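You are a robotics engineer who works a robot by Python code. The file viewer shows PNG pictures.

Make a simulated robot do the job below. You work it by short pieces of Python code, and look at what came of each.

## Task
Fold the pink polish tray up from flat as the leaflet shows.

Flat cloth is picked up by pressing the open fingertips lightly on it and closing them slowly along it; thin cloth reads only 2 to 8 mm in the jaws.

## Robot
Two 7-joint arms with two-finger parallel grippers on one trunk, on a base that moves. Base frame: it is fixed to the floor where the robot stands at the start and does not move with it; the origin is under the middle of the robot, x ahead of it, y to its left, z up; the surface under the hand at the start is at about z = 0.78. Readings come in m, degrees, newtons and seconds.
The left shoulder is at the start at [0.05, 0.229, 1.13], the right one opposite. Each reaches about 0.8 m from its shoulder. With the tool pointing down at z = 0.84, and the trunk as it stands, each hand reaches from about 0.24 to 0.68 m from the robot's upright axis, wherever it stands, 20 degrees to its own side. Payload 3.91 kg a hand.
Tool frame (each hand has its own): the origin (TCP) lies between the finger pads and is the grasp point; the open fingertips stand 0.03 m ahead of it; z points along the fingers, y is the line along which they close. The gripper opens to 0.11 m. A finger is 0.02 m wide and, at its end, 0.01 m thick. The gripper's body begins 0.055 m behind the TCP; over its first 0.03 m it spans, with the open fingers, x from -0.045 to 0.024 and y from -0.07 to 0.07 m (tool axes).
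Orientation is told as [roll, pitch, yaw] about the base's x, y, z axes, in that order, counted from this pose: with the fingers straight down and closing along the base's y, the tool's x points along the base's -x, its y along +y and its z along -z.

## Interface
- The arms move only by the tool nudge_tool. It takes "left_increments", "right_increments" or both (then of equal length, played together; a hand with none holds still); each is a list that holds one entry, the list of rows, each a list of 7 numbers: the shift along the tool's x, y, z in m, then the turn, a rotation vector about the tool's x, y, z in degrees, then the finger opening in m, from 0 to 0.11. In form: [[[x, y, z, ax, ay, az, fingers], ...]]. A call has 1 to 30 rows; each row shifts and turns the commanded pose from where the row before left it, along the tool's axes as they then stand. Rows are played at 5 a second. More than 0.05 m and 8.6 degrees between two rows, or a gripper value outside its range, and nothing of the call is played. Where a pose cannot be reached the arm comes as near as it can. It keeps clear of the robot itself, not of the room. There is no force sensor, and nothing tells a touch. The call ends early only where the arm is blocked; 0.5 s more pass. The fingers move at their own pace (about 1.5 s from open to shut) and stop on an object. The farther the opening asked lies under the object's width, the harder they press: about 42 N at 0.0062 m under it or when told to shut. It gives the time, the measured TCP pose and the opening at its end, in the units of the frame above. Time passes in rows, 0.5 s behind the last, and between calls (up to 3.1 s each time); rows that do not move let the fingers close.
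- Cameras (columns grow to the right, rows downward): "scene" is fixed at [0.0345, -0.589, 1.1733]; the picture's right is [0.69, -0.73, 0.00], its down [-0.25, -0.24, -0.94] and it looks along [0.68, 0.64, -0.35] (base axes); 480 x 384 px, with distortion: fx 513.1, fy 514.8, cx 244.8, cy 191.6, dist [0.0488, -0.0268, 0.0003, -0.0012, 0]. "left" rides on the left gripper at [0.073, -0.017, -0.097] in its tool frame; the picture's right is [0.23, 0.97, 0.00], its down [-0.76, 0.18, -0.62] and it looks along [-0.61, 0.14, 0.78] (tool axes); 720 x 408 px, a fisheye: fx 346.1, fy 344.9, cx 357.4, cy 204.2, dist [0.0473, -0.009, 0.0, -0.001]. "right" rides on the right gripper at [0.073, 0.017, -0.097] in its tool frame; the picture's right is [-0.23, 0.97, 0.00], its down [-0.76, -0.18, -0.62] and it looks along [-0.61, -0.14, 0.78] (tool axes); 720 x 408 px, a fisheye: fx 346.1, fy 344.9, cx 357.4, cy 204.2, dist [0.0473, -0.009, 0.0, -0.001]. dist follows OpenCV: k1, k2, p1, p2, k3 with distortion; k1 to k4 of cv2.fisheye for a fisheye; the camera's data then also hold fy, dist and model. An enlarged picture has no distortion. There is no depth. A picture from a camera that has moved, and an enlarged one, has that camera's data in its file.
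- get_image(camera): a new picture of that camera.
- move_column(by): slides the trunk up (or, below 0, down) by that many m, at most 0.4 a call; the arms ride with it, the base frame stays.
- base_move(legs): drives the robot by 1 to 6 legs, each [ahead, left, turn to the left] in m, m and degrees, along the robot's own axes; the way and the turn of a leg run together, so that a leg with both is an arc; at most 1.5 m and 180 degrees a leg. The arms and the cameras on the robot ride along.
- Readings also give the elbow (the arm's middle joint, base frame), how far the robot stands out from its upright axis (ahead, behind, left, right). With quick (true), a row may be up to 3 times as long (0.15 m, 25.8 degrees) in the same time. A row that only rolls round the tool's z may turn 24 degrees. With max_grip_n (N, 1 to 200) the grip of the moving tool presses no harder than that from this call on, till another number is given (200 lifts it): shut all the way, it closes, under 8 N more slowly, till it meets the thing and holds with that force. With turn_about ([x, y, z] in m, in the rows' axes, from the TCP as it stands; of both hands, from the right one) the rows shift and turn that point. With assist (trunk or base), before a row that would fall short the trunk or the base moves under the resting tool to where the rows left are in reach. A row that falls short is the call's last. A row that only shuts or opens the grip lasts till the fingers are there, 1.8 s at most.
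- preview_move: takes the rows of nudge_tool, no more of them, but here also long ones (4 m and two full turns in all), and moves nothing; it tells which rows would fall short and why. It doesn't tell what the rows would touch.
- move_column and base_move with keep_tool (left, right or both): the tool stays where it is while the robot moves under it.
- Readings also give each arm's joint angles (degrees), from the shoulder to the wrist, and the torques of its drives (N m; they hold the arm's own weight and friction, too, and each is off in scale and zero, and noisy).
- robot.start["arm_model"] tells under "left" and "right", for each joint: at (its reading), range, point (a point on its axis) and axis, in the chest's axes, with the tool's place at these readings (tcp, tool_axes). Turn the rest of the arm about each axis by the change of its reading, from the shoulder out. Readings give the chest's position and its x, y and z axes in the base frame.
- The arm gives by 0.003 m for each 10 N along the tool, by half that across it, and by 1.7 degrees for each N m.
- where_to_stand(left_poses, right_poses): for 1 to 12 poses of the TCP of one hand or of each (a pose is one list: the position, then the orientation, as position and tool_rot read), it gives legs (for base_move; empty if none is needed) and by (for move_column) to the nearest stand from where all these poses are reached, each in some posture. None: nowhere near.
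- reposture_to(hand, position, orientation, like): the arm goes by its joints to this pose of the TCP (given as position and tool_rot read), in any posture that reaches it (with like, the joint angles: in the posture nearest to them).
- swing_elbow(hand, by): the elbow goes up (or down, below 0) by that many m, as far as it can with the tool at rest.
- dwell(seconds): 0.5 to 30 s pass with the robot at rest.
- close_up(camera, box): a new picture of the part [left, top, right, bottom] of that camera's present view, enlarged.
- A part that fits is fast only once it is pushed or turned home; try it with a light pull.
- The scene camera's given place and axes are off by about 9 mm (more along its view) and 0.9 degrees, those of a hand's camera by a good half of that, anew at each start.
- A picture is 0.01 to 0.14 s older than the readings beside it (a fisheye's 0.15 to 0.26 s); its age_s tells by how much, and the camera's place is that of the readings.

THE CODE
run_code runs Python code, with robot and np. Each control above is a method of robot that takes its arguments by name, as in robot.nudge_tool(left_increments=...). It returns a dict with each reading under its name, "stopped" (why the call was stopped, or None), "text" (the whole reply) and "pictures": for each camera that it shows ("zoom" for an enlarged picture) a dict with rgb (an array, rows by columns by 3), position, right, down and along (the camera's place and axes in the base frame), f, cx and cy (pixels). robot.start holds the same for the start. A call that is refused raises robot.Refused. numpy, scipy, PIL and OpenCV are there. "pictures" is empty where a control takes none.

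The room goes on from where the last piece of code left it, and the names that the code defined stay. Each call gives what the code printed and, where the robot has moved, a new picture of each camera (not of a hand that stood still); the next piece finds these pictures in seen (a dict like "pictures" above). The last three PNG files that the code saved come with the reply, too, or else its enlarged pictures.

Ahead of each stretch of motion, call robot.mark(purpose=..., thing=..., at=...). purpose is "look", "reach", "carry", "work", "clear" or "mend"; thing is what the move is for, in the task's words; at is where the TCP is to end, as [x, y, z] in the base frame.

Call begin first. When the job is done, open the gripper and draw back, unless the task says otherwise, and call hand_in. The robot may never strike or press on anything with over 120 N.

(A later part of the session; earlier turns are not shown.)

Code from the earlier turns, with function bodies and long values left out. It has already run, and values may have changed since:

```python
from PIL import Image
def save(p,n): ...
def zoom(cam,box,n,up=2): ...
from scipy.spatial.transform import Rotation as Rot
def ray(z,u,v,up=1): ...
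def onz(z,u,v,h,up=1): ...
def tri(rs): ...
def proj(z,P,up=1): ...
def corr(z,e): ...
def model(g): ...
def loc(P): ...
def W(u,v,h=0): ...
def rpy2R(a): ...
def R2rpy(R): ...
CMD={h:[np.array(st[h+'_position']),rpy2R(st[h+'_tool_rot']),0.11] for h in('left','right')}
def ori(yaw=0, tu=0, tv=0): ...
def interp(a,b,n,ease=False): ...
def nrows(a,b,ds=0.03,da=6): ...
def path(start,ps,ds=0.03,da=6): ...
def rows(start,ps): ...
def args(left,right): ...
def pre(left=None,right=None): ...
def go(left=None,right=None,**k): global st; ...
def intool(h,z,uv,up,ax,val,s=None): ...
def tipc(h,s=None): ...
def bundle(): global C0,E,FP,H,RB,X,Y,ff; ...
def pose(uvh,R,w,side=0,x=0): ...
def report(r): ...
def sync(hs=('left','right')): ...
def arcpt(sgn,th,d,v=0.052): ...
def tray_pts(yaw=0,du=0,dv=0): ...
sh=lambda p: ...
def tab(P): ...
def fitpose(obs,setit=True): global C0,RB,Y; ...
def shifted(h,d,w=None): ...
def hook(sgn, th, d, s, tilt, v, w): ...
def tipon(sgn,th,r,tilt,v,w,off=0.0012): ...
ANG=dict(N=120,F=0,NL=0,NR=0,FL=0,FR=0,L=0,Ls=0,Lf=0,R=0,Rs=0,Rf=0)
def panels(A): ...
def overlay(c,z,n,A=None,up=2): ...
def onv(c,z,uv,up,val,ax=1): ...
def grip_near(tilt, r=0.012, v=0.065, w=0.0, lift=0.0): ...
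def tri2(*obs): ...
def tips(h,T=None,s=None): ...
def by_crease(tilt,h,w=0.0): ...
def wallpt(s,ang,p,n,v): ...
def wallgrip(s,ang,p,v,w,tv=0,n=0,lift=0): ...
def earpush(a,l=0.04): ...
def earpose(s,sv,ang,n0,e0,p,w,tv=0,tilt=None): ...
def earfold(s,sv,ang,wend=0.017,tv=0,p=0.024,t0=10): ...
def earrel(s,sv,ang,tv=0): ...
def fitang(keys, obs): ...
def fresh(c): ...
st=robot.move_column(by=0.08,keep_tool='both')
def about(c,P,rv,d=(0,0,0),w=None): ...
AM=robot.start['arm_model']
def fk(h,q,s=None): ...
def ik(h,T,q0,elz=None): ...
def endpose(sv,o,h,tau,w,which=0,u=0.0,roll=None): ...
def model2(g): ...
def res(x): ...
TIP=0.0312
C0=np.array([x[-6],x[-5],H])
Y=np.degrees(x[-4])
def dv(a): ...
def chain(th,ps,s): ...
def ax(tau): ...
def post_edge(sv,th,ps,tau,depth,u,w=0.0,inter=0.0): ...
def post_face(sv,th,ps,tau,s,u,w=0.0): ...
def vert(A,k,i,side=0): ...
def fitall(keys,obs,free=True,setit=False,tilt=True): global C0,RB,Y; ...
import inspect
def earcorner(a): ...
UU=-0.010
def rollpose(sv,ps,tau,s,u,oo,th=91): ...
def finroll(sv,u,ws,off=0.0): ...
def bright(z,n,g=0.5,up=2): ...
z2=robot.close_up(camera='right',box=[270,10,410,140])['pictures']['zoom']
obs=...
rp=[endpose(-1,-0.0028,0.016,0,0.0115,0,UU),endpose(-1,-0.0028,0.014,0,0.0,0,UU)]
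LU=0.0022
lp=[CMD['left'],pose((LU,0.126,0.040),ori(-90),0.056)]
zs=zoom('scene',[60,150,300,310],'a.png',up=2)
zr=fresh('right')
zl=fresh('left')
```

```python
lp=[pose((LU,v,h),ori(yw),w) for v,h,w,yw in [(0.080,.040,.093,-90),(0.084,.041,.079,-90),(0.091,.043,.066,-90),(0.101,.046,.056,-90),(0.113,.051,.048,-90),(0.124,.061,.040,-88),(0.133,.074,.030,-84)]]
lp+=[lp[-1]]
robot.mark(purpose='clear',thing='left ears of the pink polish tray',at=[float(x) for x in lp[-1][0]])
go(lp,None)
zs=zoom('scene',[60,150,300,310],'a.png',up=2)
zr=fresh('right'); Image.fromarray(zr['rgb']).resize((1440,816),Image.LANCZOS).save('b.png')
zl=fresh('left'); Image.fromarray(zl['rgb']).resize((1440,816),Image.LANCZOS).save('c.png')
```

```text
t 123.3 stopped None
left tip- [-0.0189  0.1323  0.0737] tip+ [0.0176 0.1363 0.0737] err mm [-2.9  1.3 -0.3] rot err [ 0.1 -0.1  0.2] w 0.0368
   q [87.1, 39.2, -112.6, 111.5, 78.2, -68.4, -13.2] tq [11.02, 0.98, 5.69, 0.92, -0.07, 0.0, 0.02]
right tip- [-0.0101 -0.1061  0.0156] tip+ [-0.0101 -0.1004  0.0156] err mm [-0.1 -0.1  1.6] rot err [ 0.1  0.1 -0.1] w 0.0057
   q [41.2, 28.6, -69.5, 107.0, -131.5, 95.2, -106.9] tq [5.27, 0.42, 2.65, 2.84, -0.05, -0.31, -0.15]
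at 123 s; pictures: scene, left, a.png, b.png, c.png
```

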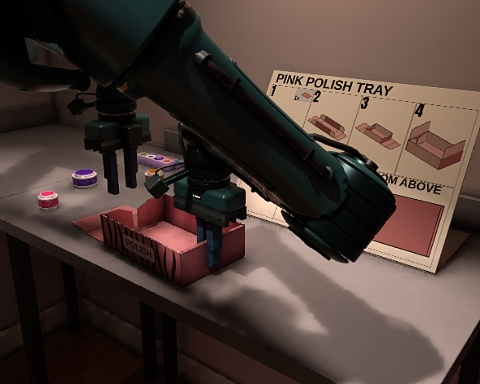

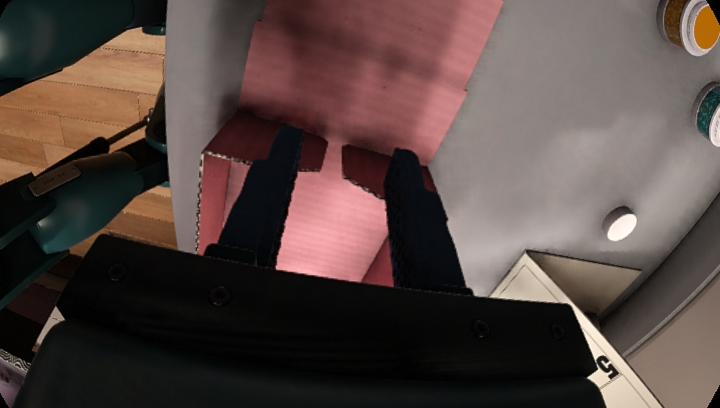

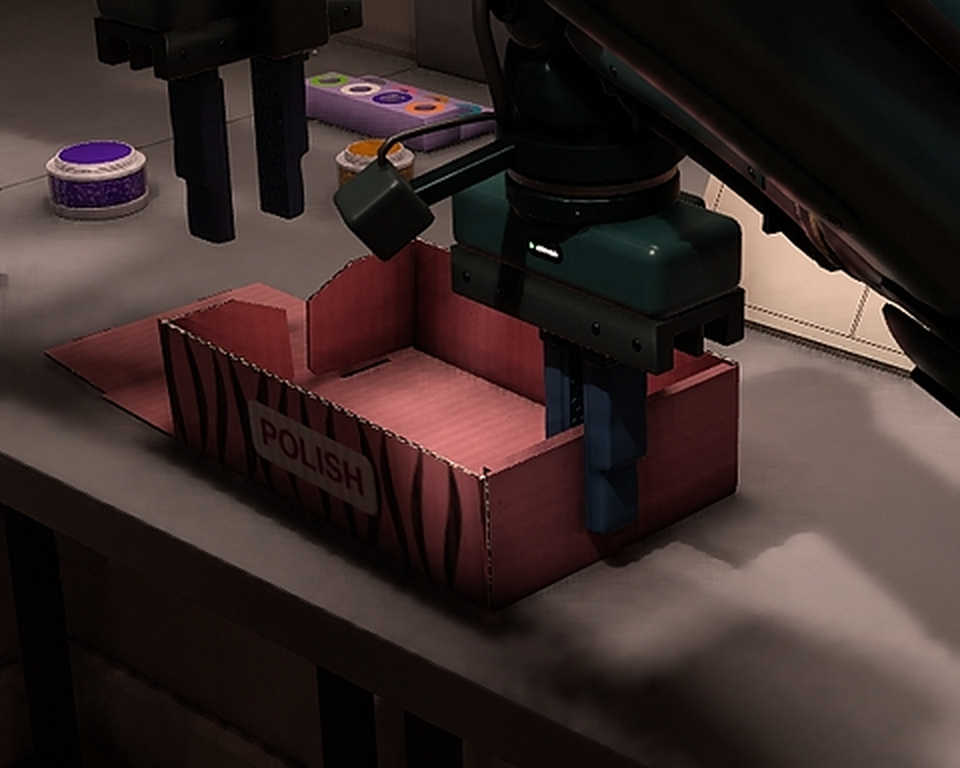

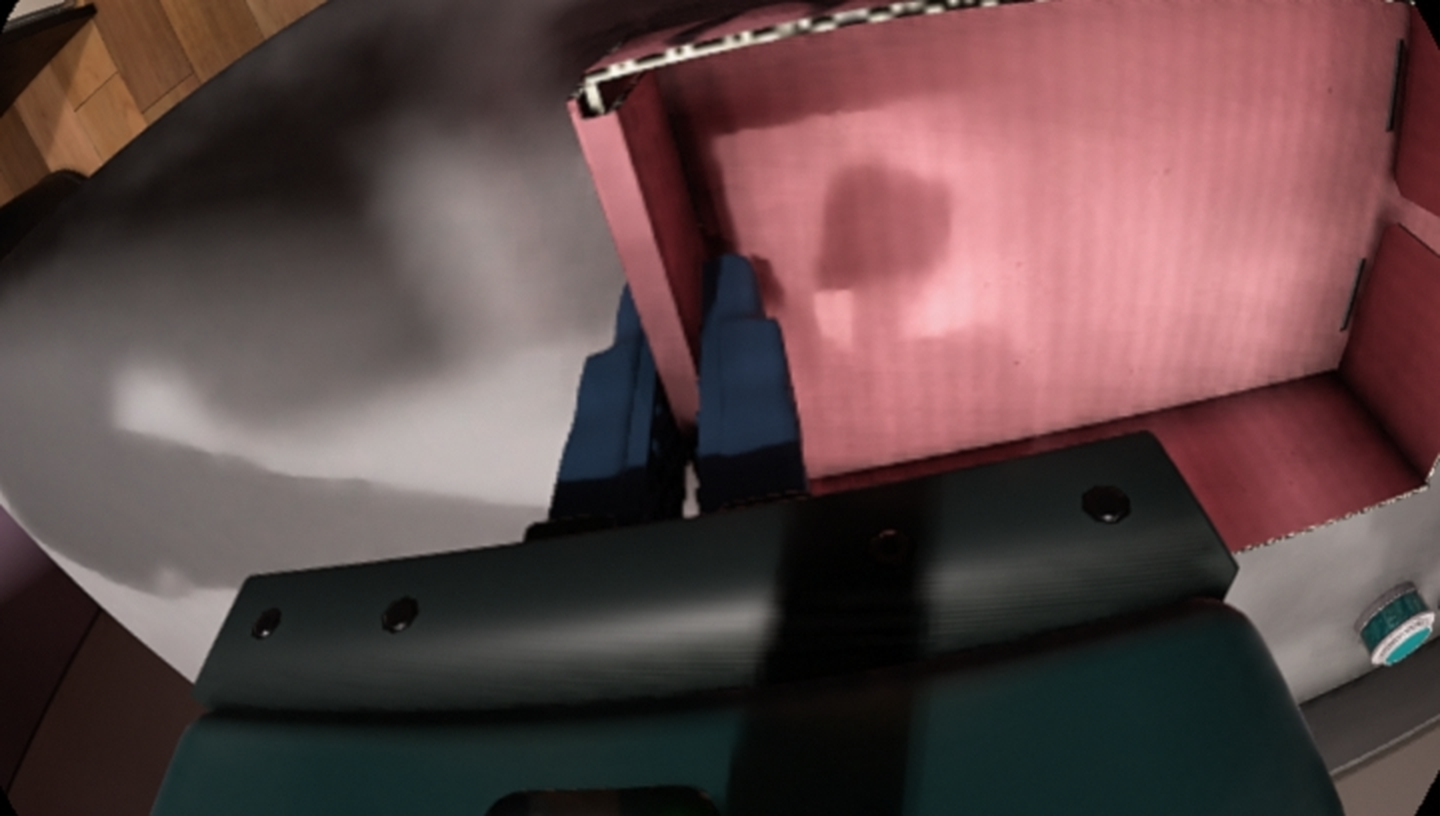

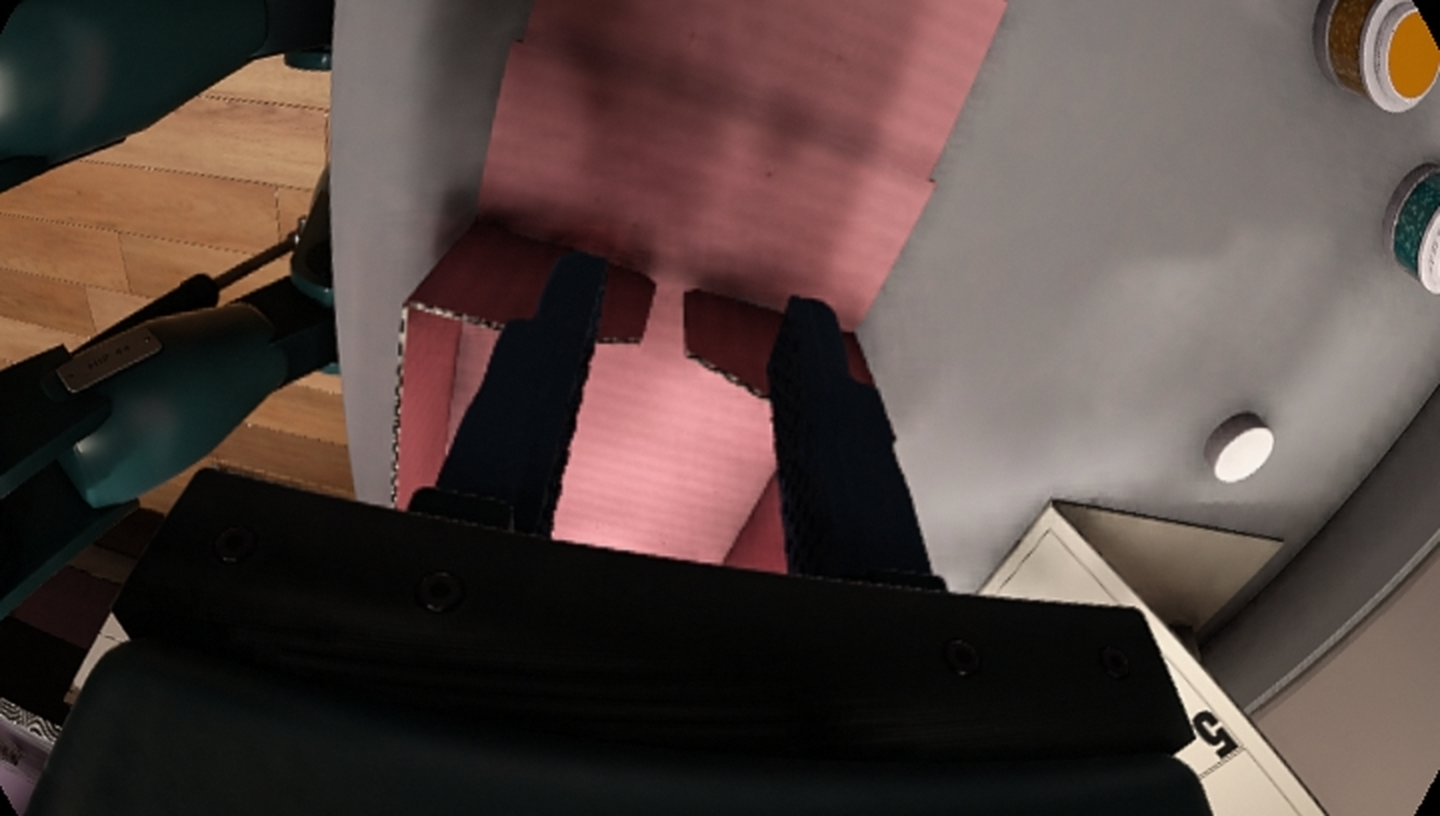

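```python
ANG.update(NL=90,FL=90)
obs=[('scene',zs,2,3,[('N',1,0,(483,476)),('N',2,0,(161,320)),('R',0,-1,(491,609)),('R',3,-1,(736,492)),('R',2,-1,(738,362)),('F',2,0,(417,241)),('FL',3,0,(307,300)),('NL',3,0,(286,310)),('Lf',1,0,(45,353))]),
('left',zl,2,2,[('NL',1,0,(406,306)),('NL',3,0,(641,342)),('NL',4,0,(655,285)),('FL',3,0,(687,355)),('FL',4,0,(684,295)),('L',1,1,(511,41)),('L',2,1,(935,182))]),
('right',zr,2,3,[('R',1,-1,(567,102)),('N',1,0,(587,79)),('F',2,0,(1428,485)),('N',2,0,(1410,2))])]
x=fitall(['N','F','NL','FL'],obs,setit=True)
print(C0,Y)
report(st)
print('tray centre on table',tab(C0))
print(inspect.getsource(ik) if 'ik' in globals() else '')
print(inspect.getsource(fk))
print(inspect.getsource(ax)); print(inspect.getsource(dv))
print({k:[j['range'] for j in v['joints']] if 'joints' in v else list(v.keys()) for k,v in robot.start['arm_model'].items()} if isinstance(robot.start['arm_model']['left'],dict) else robot.start['arm_model']['left'])
```

```text
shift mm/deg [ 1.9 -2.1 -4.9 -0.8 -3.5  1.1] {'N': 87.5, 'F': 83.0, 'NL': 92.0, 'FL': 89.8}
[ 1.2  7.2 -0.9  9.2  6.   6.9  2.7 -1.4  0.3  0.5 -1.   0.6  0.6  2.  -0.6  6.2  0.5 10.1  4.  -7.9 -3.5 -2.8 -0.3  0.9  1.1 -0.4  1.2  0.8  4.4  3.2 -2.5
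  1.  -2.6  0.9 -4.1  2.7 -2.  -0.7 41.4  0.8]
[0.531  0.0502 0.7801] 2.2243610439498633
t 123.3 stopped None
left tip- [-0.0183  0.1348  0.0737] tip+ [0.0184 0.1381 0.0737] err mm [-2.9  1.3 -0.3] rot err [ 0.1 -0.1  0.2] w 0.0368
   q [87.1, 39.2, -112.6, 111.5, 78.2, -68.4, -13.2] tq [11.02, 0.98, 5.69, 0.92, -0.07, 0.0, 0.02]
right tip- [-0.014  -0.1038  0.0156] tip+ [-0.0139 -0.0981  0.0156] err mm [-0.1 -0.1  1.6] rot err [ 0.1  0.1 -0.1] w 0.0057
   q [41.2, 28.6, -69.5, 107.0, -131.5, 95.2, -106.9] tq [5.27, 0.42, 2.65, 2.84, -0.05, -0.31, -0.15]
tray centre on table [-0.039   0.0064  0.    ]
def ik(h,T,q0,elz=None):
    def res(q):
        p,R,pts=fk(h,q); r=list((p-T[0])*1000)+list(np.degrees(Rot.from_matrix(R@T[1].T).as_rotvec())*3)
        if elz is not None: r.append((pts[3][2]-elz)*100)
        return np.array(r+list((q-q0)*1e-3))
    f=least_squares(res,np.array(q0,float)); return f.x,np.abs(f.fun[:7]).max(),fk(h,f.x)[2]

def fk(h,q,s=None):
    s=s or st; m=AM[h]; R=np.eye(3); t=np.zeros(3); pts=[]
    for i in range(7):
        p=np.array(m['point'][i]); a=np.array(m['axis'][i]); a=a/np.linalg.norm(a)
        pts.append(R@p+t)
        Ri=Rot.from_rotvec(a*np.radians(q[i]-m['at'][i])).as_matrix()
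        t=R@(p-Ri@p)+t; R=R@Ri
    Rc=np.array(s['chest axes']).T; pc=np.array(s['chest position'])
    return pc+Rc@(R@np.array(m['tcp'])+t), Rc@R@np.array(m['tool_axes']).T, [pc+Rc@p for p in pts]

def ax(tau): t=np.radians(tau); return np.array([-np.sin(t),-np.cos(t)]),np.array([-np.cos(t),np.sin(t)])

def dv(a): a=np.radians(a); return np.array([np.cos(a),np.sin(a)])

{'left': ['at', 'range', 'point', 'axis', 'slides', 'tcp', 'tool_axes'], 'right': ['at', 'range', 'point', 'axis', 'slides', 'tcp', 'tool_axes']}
at 123 s; pictures: none, as the robot has not moved
```

```python
C0=np.array([0.529,0.0523,0.7801]); Y=1.132; RB=Rot.from_euler('z',Y,degrees=True).as_matrix()
ANG.update(N=88,F=88,NL=90,FL=90)
obs[2]=('right',zr,2,3,[('R',1,-1,(567,102)),('N',1,0,(587,79)),('F',2,0,(1428,485))])
x=fitall(['N','F','NL','FL'],obs,setit=True)
print(C0,Y); report(st)
print(AM['left']['range']); print(AM['right']['range'])
overlay('scene',zs,'a.png',up=2)
```

```text
shift mm/deg [-1.1  0.6  0.3  0.   0.4 -0. ] {'N': 87.4, 'F': 86.7, 'NL': 90.7, 'FL': 90.4}
[-2.  -0.2 -1.4 -0.5 -0.2  1.1 -0.8  0.3 -0.6  1.4 -1.7 -0.9 -0.5  0.1 -1.6  0.  -1.3  0.8  1.  -1.2 -0.1 -0.1 -0.2  0.6  0.2  0.2  0.4  0.2  0.5 -0.2  0.2
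  1.  -0.2  0.3 -1.2  1.4 -0.   0.3]
[0.5279 0.0529 0.7801] 1.1005934418159298
t 123.3 stopped None
left tip- [-0.0179  0.1317  0.0737] tip+ [0.0187 0.1357 0.0737] err mm [-2.9  1.3 -0.3] rot err [ 0.1 -0.1  0.2] w 0.0368
   q [87.1, 39.2, -112.6, 111.5, 78.2, -68.4, -13.2] tq [11.02, 0.98, 5.69, 0.92, -0.07, 0.0, 0.02]
right tip- [-0.0089 -0.1067  0.0156] tip+ [-0.0089 -0.101   0.0156] err mm [-0.1 -0.1  1.6] rot err [ 0.1  0.1 -0.1] w 0.0057
   q [41.2, 28.6, -69.5, 107.0, -131.5, 95.2, -106.9] tq [5.27, 0.42, 2.65, 2.84, -0.05, -0.31, -0.15]
[[-66.0, 170.0], [-23.0, 147.0], [-147.0, 147.0], [2.0, 144.0], [-164.0, 164.0], [-115.0, 115.0], [-172.0, 172.0]]
[[-66.0, 170.0], [-23.0, 147.0], [-147.0, 147.0], [2.0, 144.0], [-164.0, 164.0], [-115.0, 115.0], [-172.0, 172.0]]
at 123 s; pictures: a.png
```

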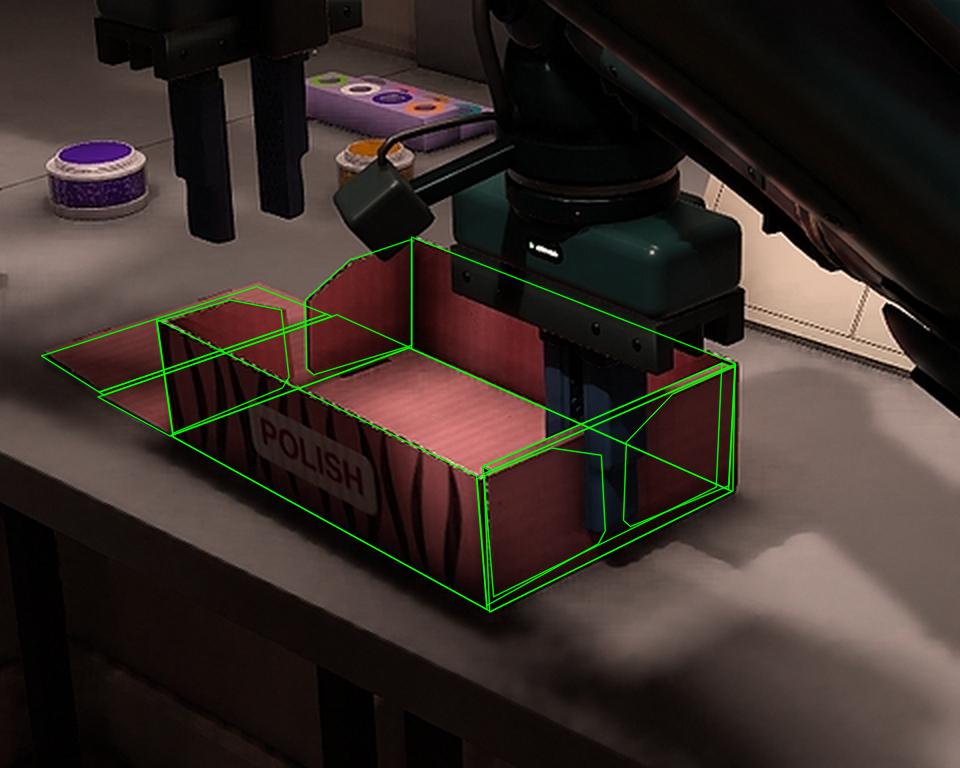

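```python
DL=0.070; UL=-0.004
def up(p,d): return [p[0]+np.array([0,0,d]),p[1],p[2]]
A=endpose(1,0.140,DL-0.030,45,0.0,1,UL)
Mid=[None]*3
rv=Rot.from_matrix(CMD['left'][1].T@A[1]).as_rotvec(); print(np.degrees(np.linalg.norm(rv)))
n=13; lp=[]
t0=loc(CMD['left'][0]+CMD['left'][1][:,2]*TIP); t1=loc(A[0]+A[1][:,2]*TIP)
for i in range(1,n+1):
    t=i/n; R=CMD['left'][1]@Rot.from_rotvec(rv*t).as_matrix()
    sv_=1-(1-t)**1.8
    P=t0+(t1-t0)*np.array([t,sv_,t**2.5])
    lp.append([W(*P)-R[:,2]*TIP,R,max(0,0.030-0.008*i)])
    print(i,P.round(3))
Rhold=CMD['right']
rp=[Rhold]*7+interp(Rhold,up(Rhold,DL),6,True)
lpA=lp; rpA=rp
wp=[(post_edge(1,0,0,45,0.012,UL),DL),(post_edge(1,9,10,46,.013,UL),DL-0.01),(post_edge(1,18,17,49,.016,UL),DL-0.025),(post_face(1,31,18,50,.039,UL,0),0.035),(post_face(1,52,18,50,.039,UL,.006),0.015),(post_face(1,73,18,49,.039,UL,.026),0),(post_face(1,89,21,46,.039,UL,.046),0),(post_face(1,90.5,55,35,.039,UL,.055),0),(post_face(1,90.5,81,25,.039,UL,.049),0),(endpose(1,-0.002,0.02,0,0.006,0,UL),0)]
print(robot.preview_move(**args(lpA,rpA))['text'])
print(robot.preview_move(**args(lpA+[up(p,d) for p,d in wp],None))['text'])
q=np.array(st['left_joint angles'])
for p in lpA[::3]+[up(p,d) for p,d in wp]:
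    q,e,pts=ik('left',p,q); print(q.round(0),round(e,2),pts[3].round(3),pts[5].round(3))
```

```text
95.81441547714795
1 [0.003 0.148 0.074]
2 [0.002 0.162 0.074]
3 [0.002 0.175 0.073]
4 [0.001 0.187 0.072]
5 [0.    0.199 0.071]
6 [-0.     0.209  0.069]
7 [-0.001  0.218  0.067]
8 [-0.001  0.226  0.064]
9 [-0.002  0.232  0.06 ]
10 [-0.002  0.238  0.056]
11 [-0.003  0.242  0.052]
12 [-0.003  0.245  0.046]
13 [-0.004  0.246  0.04 ]
every row is in reach
every row is in reach
[  86.   43. -111.  109.   83.  -67.  -15.] 0.0 [0.395 0.451 1.188] [0.537 0.212 1.075]
[  83.   52. -108.  104.   96.  -64.  -16.] 0.0 [0.355 0.484 1.181] [0.554 0.29  1.066]
[  79.   59. -106.   97.  109.  -62.  -15.] 0.0 [0.323 0.503 1.171] [0.556 0.362 1.046]
[  73.   63. -104.   91.  123.  -58.  -14.] 0.01 [0.297 0.514 1.161] [0.543 0.419 1.015]
[  66.   66. -102.   87.  136.  -53.  -11.] 0.01 [0.278 0.519 1.148] [0.516 0.455 0.977]
[  68.   66. -103.   92.  134.  -50.   -6.] 0.0 [0.281 0.518 1.151] [0.517 0.429 0.987]
[  69.   67. -102.   94.  134.  -51.   -4.] 0.0 [0.277 0.521 1.157] [0.517 0.427 1.002]
[  68.   67. -101.   95.  137.  -51.   -4.] 0.0 [0.278 0.52  1.155] [0.517 0.422 1.   ]
[  69.   67. -101.   97.  137.  -50.   -2.] 0.0 [0.279 0.52  1.157] [0.517 0.411 1.009]
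[  70.   65. -102.  100.  135.  -47.    2.] 0.0 [0.288 0.517 1.156] [0.517 0.387 1.011]
[  71.   62. -104.  102.  132.  -42.    6.] 0.0 [0.303 0.509 1.151] [0.517 0.357 1.006]
[  73.   58. -107.  104.  125.  -38.   14.] 0.0 [0.32  0.502 1.154] [0.517 0.327 1.009]
[  82.   51. -115.  108.  106.  -36.   36.] 0.01 [0.357 0.482 1.172] [0.52  0.274 1.029]
[  86.   44. -119.  109.   92.  -40.   54.] 0.0 [0.387 0.458 1.184] [0.52  0.233 1.037]
[  88.   28. -125.  106.   78.  -56.   77.] 0.0 [0.442 0.392 1.191] [0.522 0.157 1.021]
at 123 s; pictures: scene
```

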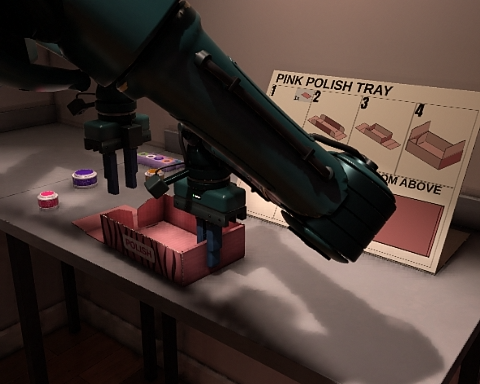

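```python
robot.mark(purpose='reach',thing='left end flap of the pink polish tray',at=[float(x) for x in lpA[-1][0]])
go(lpA+[lpA[-1]],rpA)
zs=zoom('scene',[20,100,300,310],'a.png',up=2)
zr=fresh('right'); Image.fromarray(zr['rgb']).resize((1440,816),Image.LANCZOS).save('b.png')
zl=fresh('left'); Image.fromarray(zl['rgb']).resize((1440,816),Image.LANCZOS).save('c.png')
```

```text
t 126.5 stopped None
left tip- [-0.0061  0.247   0.0398] tip+ [-0.0061  0.247   0.0398] err mm [-2.1  0.8 -0.1] rot err [0.3 0.3 0.3] w 0.0
   q [66.8, 66.7, -103.3, 88.3, 136.3, -52.2, -10.3] tq [9.66, 4.09, 5.47, 0.45, 0.41, -0.34, -0.05]
right tip- [-0.0082 -0.1062  0.0832] tip+ [-0.0082 -0.1005  0.0832] err mm [ 0.6  0.5 -0.8] rot err [ 0.   0.1 -0.1] w 0.0057
   q [48.7, 29.6, -68.1, 113.6, -123.0, 102.1, -102.0] tq [7.28, -0.09, 4.23, 5.08, 0.03, -0.08, 0.03]
at 127 s; pictures: scene, right, left, a.png, b.png, c.png
```

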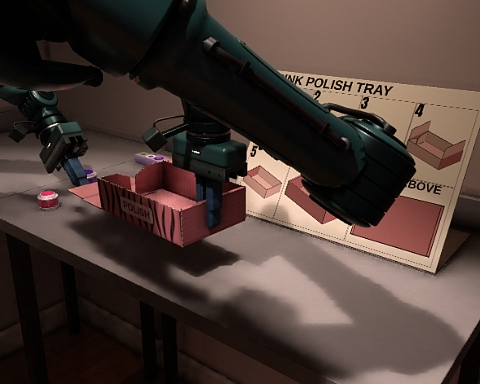

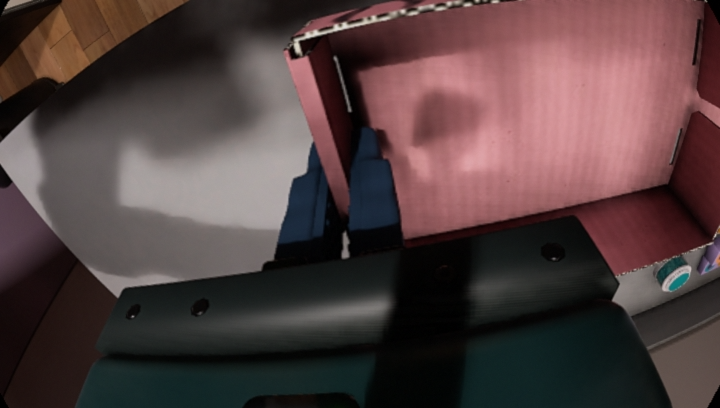

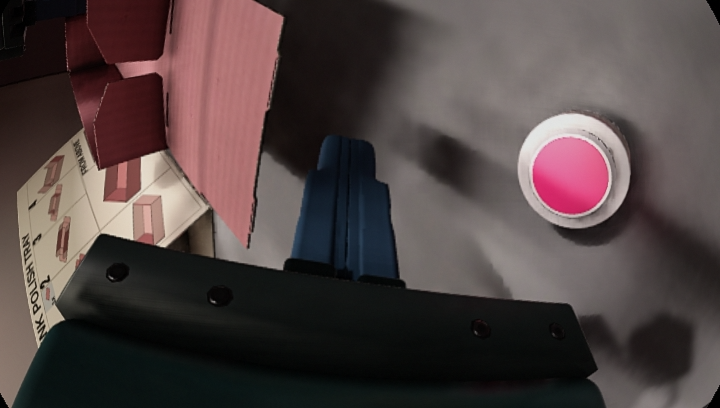

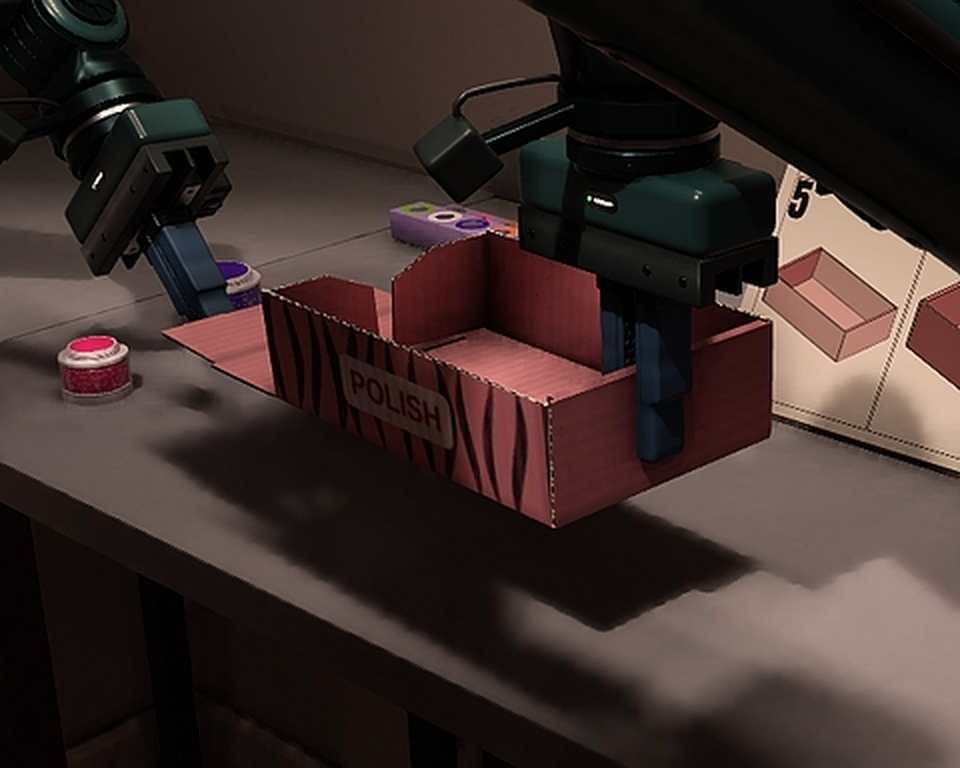

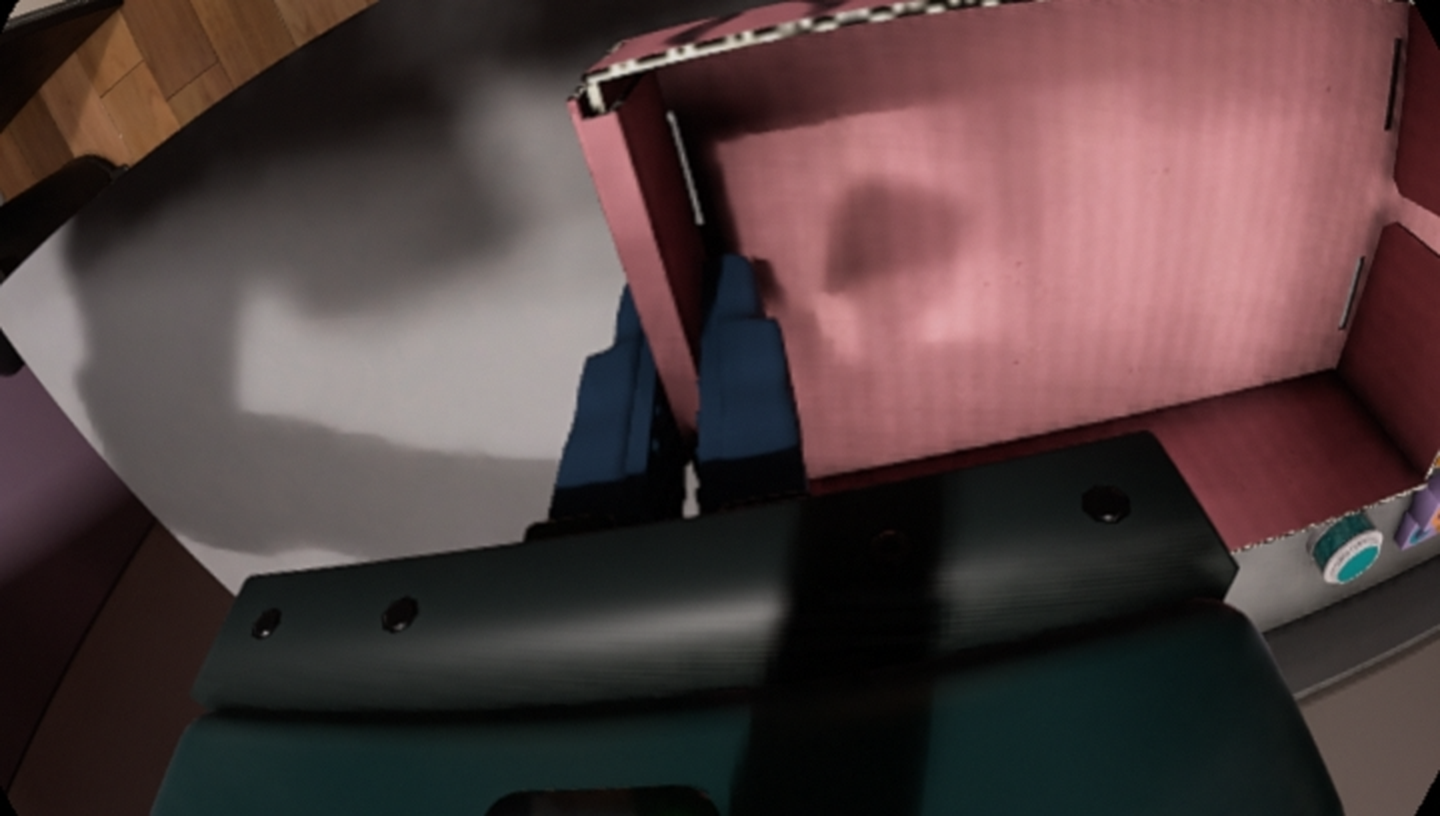

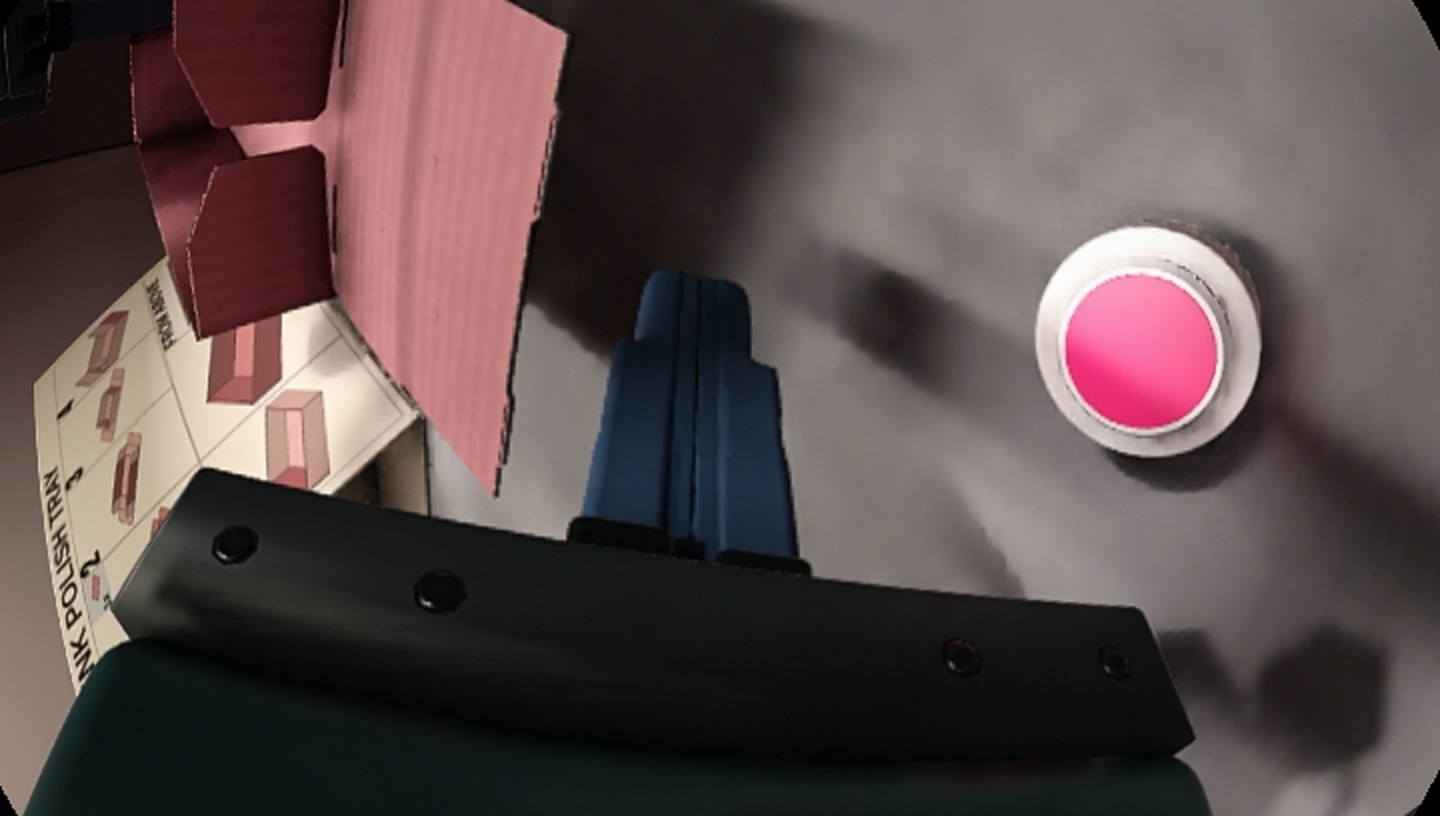

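```python
C0t=C0.copy(); C0=C0+np.array([0,0,0.0676])
obs=[('scene',zs,2,3,[('N',1,0,(548,405)),('N',2,0,(263,291)),('R',0,-1,(555,527)),('R',3,-1,(771,435)),('R',2,-1,(772,320)),('F',2,0,(489,232)),('FL',3,0,(393,281)),('NL',3,0,(374,287)),('Lf',1,0,(163,330)),('L',1,0,(211,367))]),
('left',zl,2,2,[('Lf',1,0,(568,35)),('Lf',2,0,(496,496)),('FL',1,0,(198,337)),('FL',3,0,(216,166)),('FL',2,0,(189,246)),('NL',3,0,(215,126)),('NL',2,0,(176,52))]),
('right',zr,2,3,[('R',1,-1,(567,102)),('N',1,0,(587,79)),('F',2,0,(1428,483))])]
Asave=dict(ANG)
x=fitall(['N','F','NL','FL','L'],obs,setit=False)
R=Rot.from_rotvec(np.radians(x[3:6])).as_matrix()
for k,i in(('Lf',1),('Lf',2),('L',0),('L',3)): print(k,i,(R@vert(ANG,k,i)+x[:3]/1000+[0,0,0.0676]).round(4))
C0=C0t
```

```text
shift mm/deg [ 1.6 -1.  -0.9 -0.2  0.1 -0.2] {'N': 87.6, 'F': 87.3, 'NL': 91.6, 'FL': 91.0, 'L': 1.0}
[-1.7 -0.9 -0.3 -1.3  0.1  0.1 -0.1  0.4  0.2  0.4 -0.9 -1.1  0.2 -0.2 -0.2 -0.1 -0.4 -0.1 -0.  -1.6  1.  -0.2 -0.2  2.2  1.4  0.6  1.  -0.3 -0.3 -0.1  0.9
 -0.  -0.4 -1.1 -0.7 -0.4 -1.6  1.2 -0.1  1.4]
Lf 1 [-0.0585  0.2224  0.0676]
Lf 2 [0.0631 0.222  0.0673]
L 0 [-0.0645  0.1052  0.0658]
L 3 [0.0685 0.1048 0.0655]
at 127 s; pictures: none, as the robot has not moved
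```

```python
UL=-0.002
seq=[(endpose(1,0.126,-0.0265,45,0,1,UL),.070),(endpose(1,0.113,-0.0245,45,0,1,UL),.070)]
for a,d in [((0,0,45,.014),.070),((4,2,45,.014),.067),((9,4,46,.014),.062),((14,6,47,.015),.055),((20,8,48,.016),.047),((27,10,50,.016),.038)]:
    seq.append((post_edge(1,*a,UL),d))
for (th,ps,tau,w),d in [((35,10,50,0),.029),((44,10,50,0),.020),((53,10,50,.006),.012),((62,10,50,.014),.006),((71,11,49,.022),.002),((79,12,48,.031),0),((86,15,47,.040),0),((90,21,45,.047),0),((90.5,32,42,.0525),0),((90.5,44,38,.056),0),((90.5,55,35,.056),0),((90.5,65,32,.0525),0)]:
    seq.append((post_face(1,th,ps,tau,.039,UL,w),d))
lp=[up(p,d*0.95) for p,d in seq]; rp=[up(Rhold,d) for p,d in seq]
for p in lp: print([loc(p[0]+p[1]@np.array([0,s*p[2]/2,TIP])).round(4) for s in(-1,1)])
lp.append(lp[-1]); rp.append(rp[-1])
print(robot.preview_move(**args(lp,rp))['text'])
```

```text
[array([-0.002,  0.232,  0.04 ]), array([-0.002,  0.232,  0.04 ])]
[array([-0.002,  0.219,  0.042]), array([-0.002,  0.219,  0.042])]
[array([-0.002 ,  0.2183,  0.0459]), array([-0.002 ,  0.2183,  0.0459])]
[array([-0.002 ,  0.2179,  0.0532]), array([-0.002 ,  0.2179,  0.0532])]
[array([-0.002 ,  0.2159,  0.0607]), array([-0.002 ,  0.2159,  0.0607])]
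[array([-0.002 ,  0.2119,  0.0653]), array([-0.002 ,  0.2119,  0.0653])]
[array([-0.002 ,  0.2058,  0.0705]), array([-0.002 ,  0.2058,  0.0705])]
[array([-0.002 ,  0.1975,  0.0766]), array([-0.002 ,  0.1975,  0.0766])]
[array([-0.002 ,  0.1888,  0.0802]), array([-0.002 ,  0.1888,  0.0802])]
[array([-0.002 ,  0.1783,  0.0835]), array([-0.002 ,  0.1783,  0.0835])]
[array([-0.002 ,  0.1661,  0.086 ]), array([-0.0025,  0.17  ,  0.0814])]
[array([-0.002 ,  0.1525,  0.0883]), array([-0.0031,  0.1615,  0.0776])]
[array([-0.002 ,  0.1372,  0.0905]), array([-0.0036,  0.1516,  0.074 ])]
[array([-0.002 ,  0.1229,  0.0918]), array([-0.0041,  0.1436,  0.0688])]
[array([-0.002 ,  0.1086,  0.0927]), array([-0.0045,  0.1358,  0.0635])]
[array([-0.002 ,  0.0976,  0.0917]), array([-0.0045,  0.1308,  0.0585])]
[array([-0.002 ,  0.0897,  0.0889]), array([-0.0039,  0.1287,  0.0538])]
[array([-0.002 ,  0.0829,  0.0845]), array([-0.0029,  0.127 ,  0.05  ])]
[array([-0.002 ,  0.0718,  0.0833]), array([-0.002 ,  0.1177,  0.0511])]
[array([-0.002 ,  0.068 ,  0.0772]), array([-0.002 ,  0.1126,  0.0494])]
every row is in reach
at 127 s; pictures: scene
```

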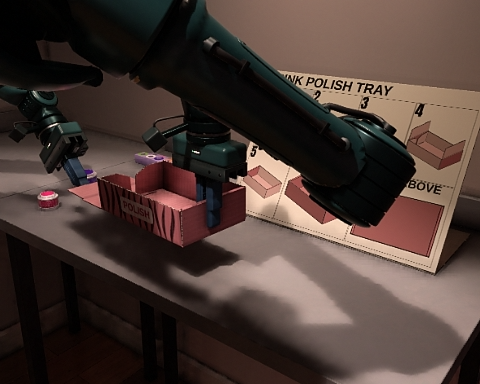

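```python
lp[18]=post_face(1,90.5,54,35,.037,UL,.056)
robot.mark(purpose='work',thing='left end wall of the pink polish tray',at=[float(x) for x in lp[-1][0]])
go(lp,rp)
zs=zoom('scene',[60,150,300,310],'a.png',up=2)
zr=fresh('right'); Image.fromarray(zr['rgb']).resize((1440,816),Image.LANCZOS).save('b.png')
zl=fresh('left'); Image.fromarray(zl['rgb']).resize((1440,816),Image.LANCZOS).save('c.png')
```

```text
t 131.3 stopped None
left tip- [-0.0031  0.0688  0.0777] tip+ [-0.0032  0.1129  0.05  ] err mm [-1.2  0.6  0.5] rot err [-0.1 -0.   0.2] w 0.0521
   q [86.1, 48.5, -119.7, 109.1, 102.4, -34.9, 42.0] tq [9.98, 0.71, 5.14, 1.15, 0.22, 0.12, -0.05]
right tip- [-0.0081 -0.1064  0.017 ] tip+ [-0.0081 -0.1007  0.017 ] err mm [0.7 0.2 3. ] rot err [0.1 0.1 0.1] w 0.0057
   q [44.4, 29.5, -72.9, 107.1, -129.2, 93.3, -105.1] tq [5.23, -0.01, 3.03, 2.91, -0.08, -0.36, -0.06]
at 131 s; pictures: scene, right, left, a.png, b.png, c.png
```

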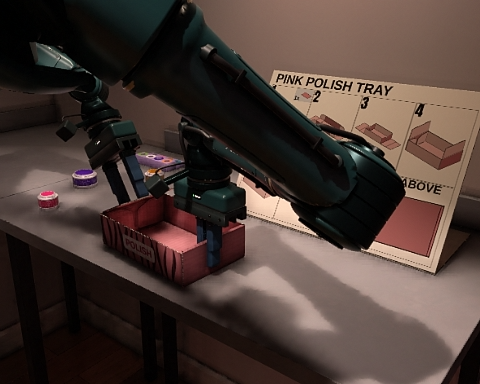

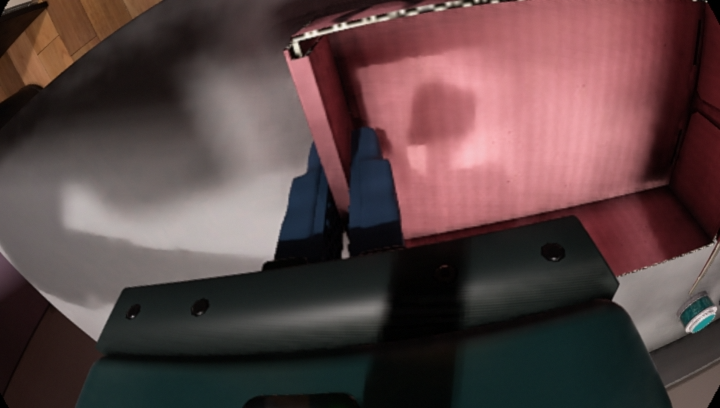

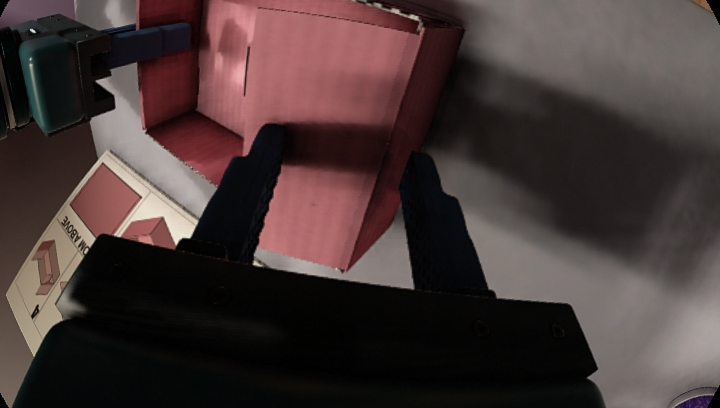

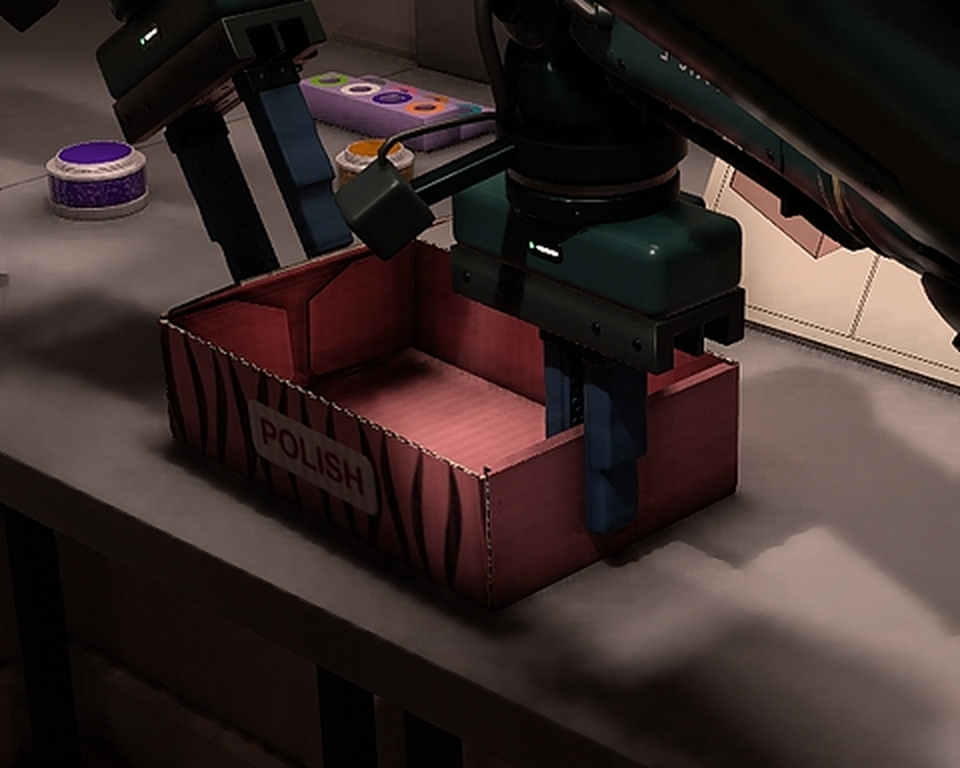

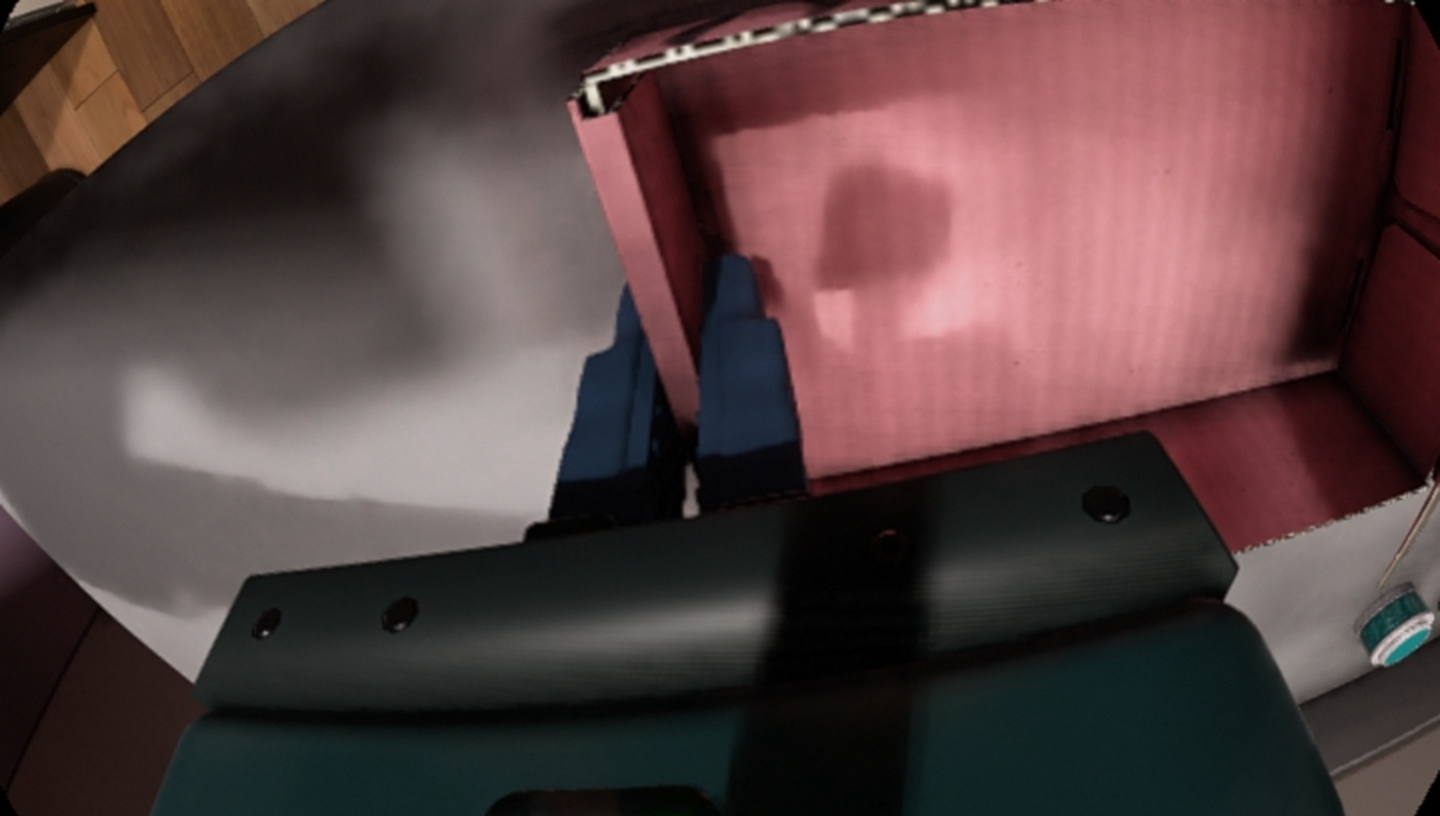

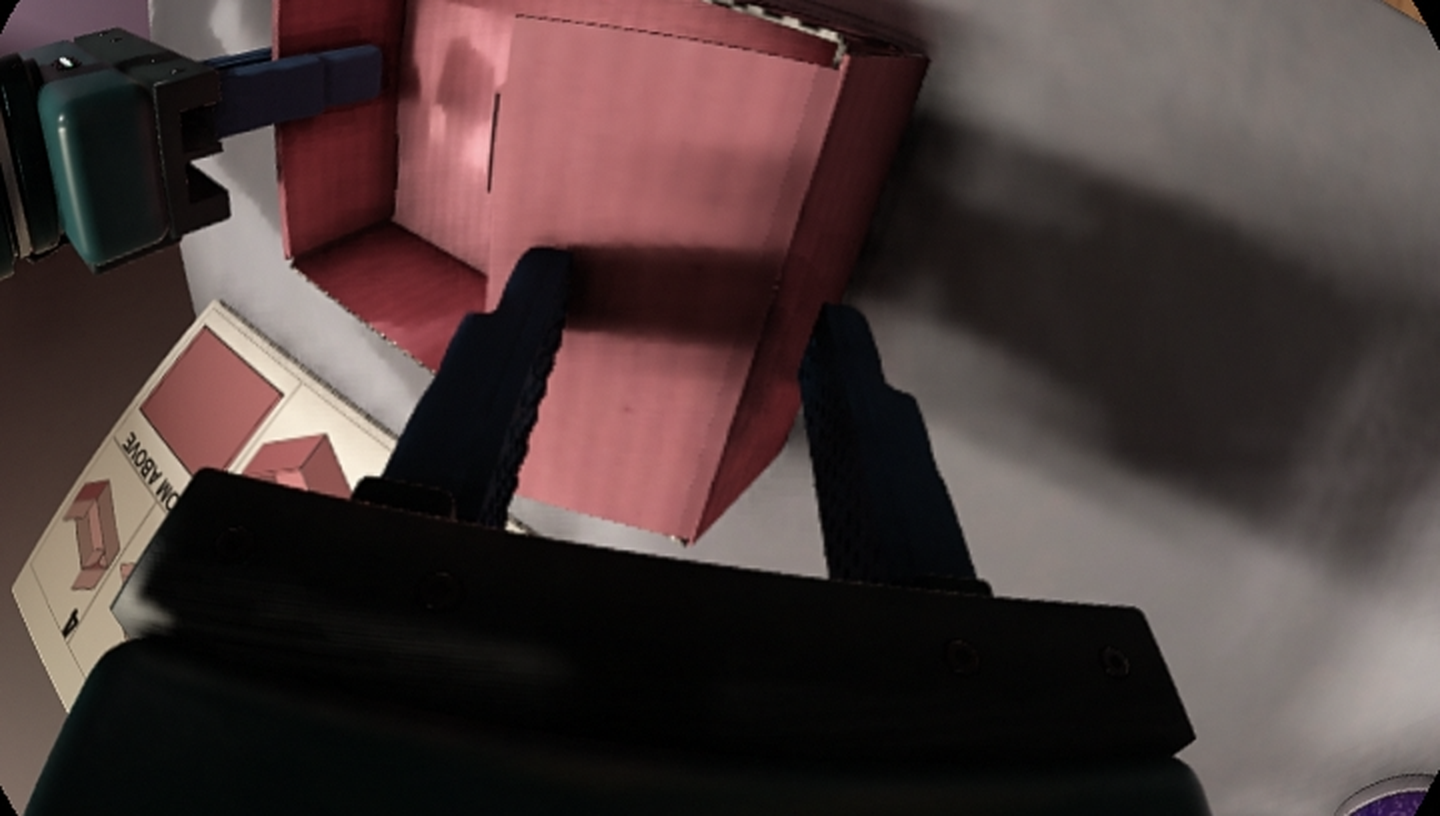

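```python
ANG.update(L=91,Ls=62,Lf=3)
obs=[('scene',zs,2,3,[('N',1,0,(484,476)),('N',2,0,(163,320)),('R',0,-1,(491,609)),('R',3,-1,(736,491)),('R',2,-1,(738,362)),('FL',3,0,(309,302)),('NL',3,0,(288,310))]),
('left',zl,2,2,[('L',0,-1,(929,58)),('L',1,-1,(850,55)),('L',2,-1,(694,545)),('Lf',1,1,(515,15)),('N',2,0,(841,42)),('F',1,0,(292,264))]),
('right',zr,2,3,[('R',1,-1,(567,102)),('N',1,0,(587,79)),('F',2,0,(1427,484))])]
x=fitall(['N','F','NL','FL','L','Ls'],obs,setit=False)
z2=robot.close_up(camera='left',box=[370,0,480,70])['pictures']['zoom']; bright(z2,'a.png',0.6)
z3=robot.close_up(camera='scene',box=[90,195,175,245])['pictures']['zoom']; bright(z3,'b.png',0.6)
```

```text
shift mm/deg [ 1.4 -0.8  0.6  0.3  0.4 -0.2] {'N': 87.3, 'F': 88.1, 'NL': 92.8, 'FL': 90.9, 'L': 91.3, 'Ls': 57.2}
[-1.3 -0.1 -0.6 -1.3  0.7  1.1  0.4  0.8  0.7  1.6 -0.   0.   0.1 -0.3  4.6  0.6  0.6  0.1 -1.3  0.9 -0.2 -0.7  4.2  0.4 -0.2 -1.8 -2.4  1.8 -3.5  2.7 -1.1
  1.9]
at 131 s; pictures: a.png, b.png
```

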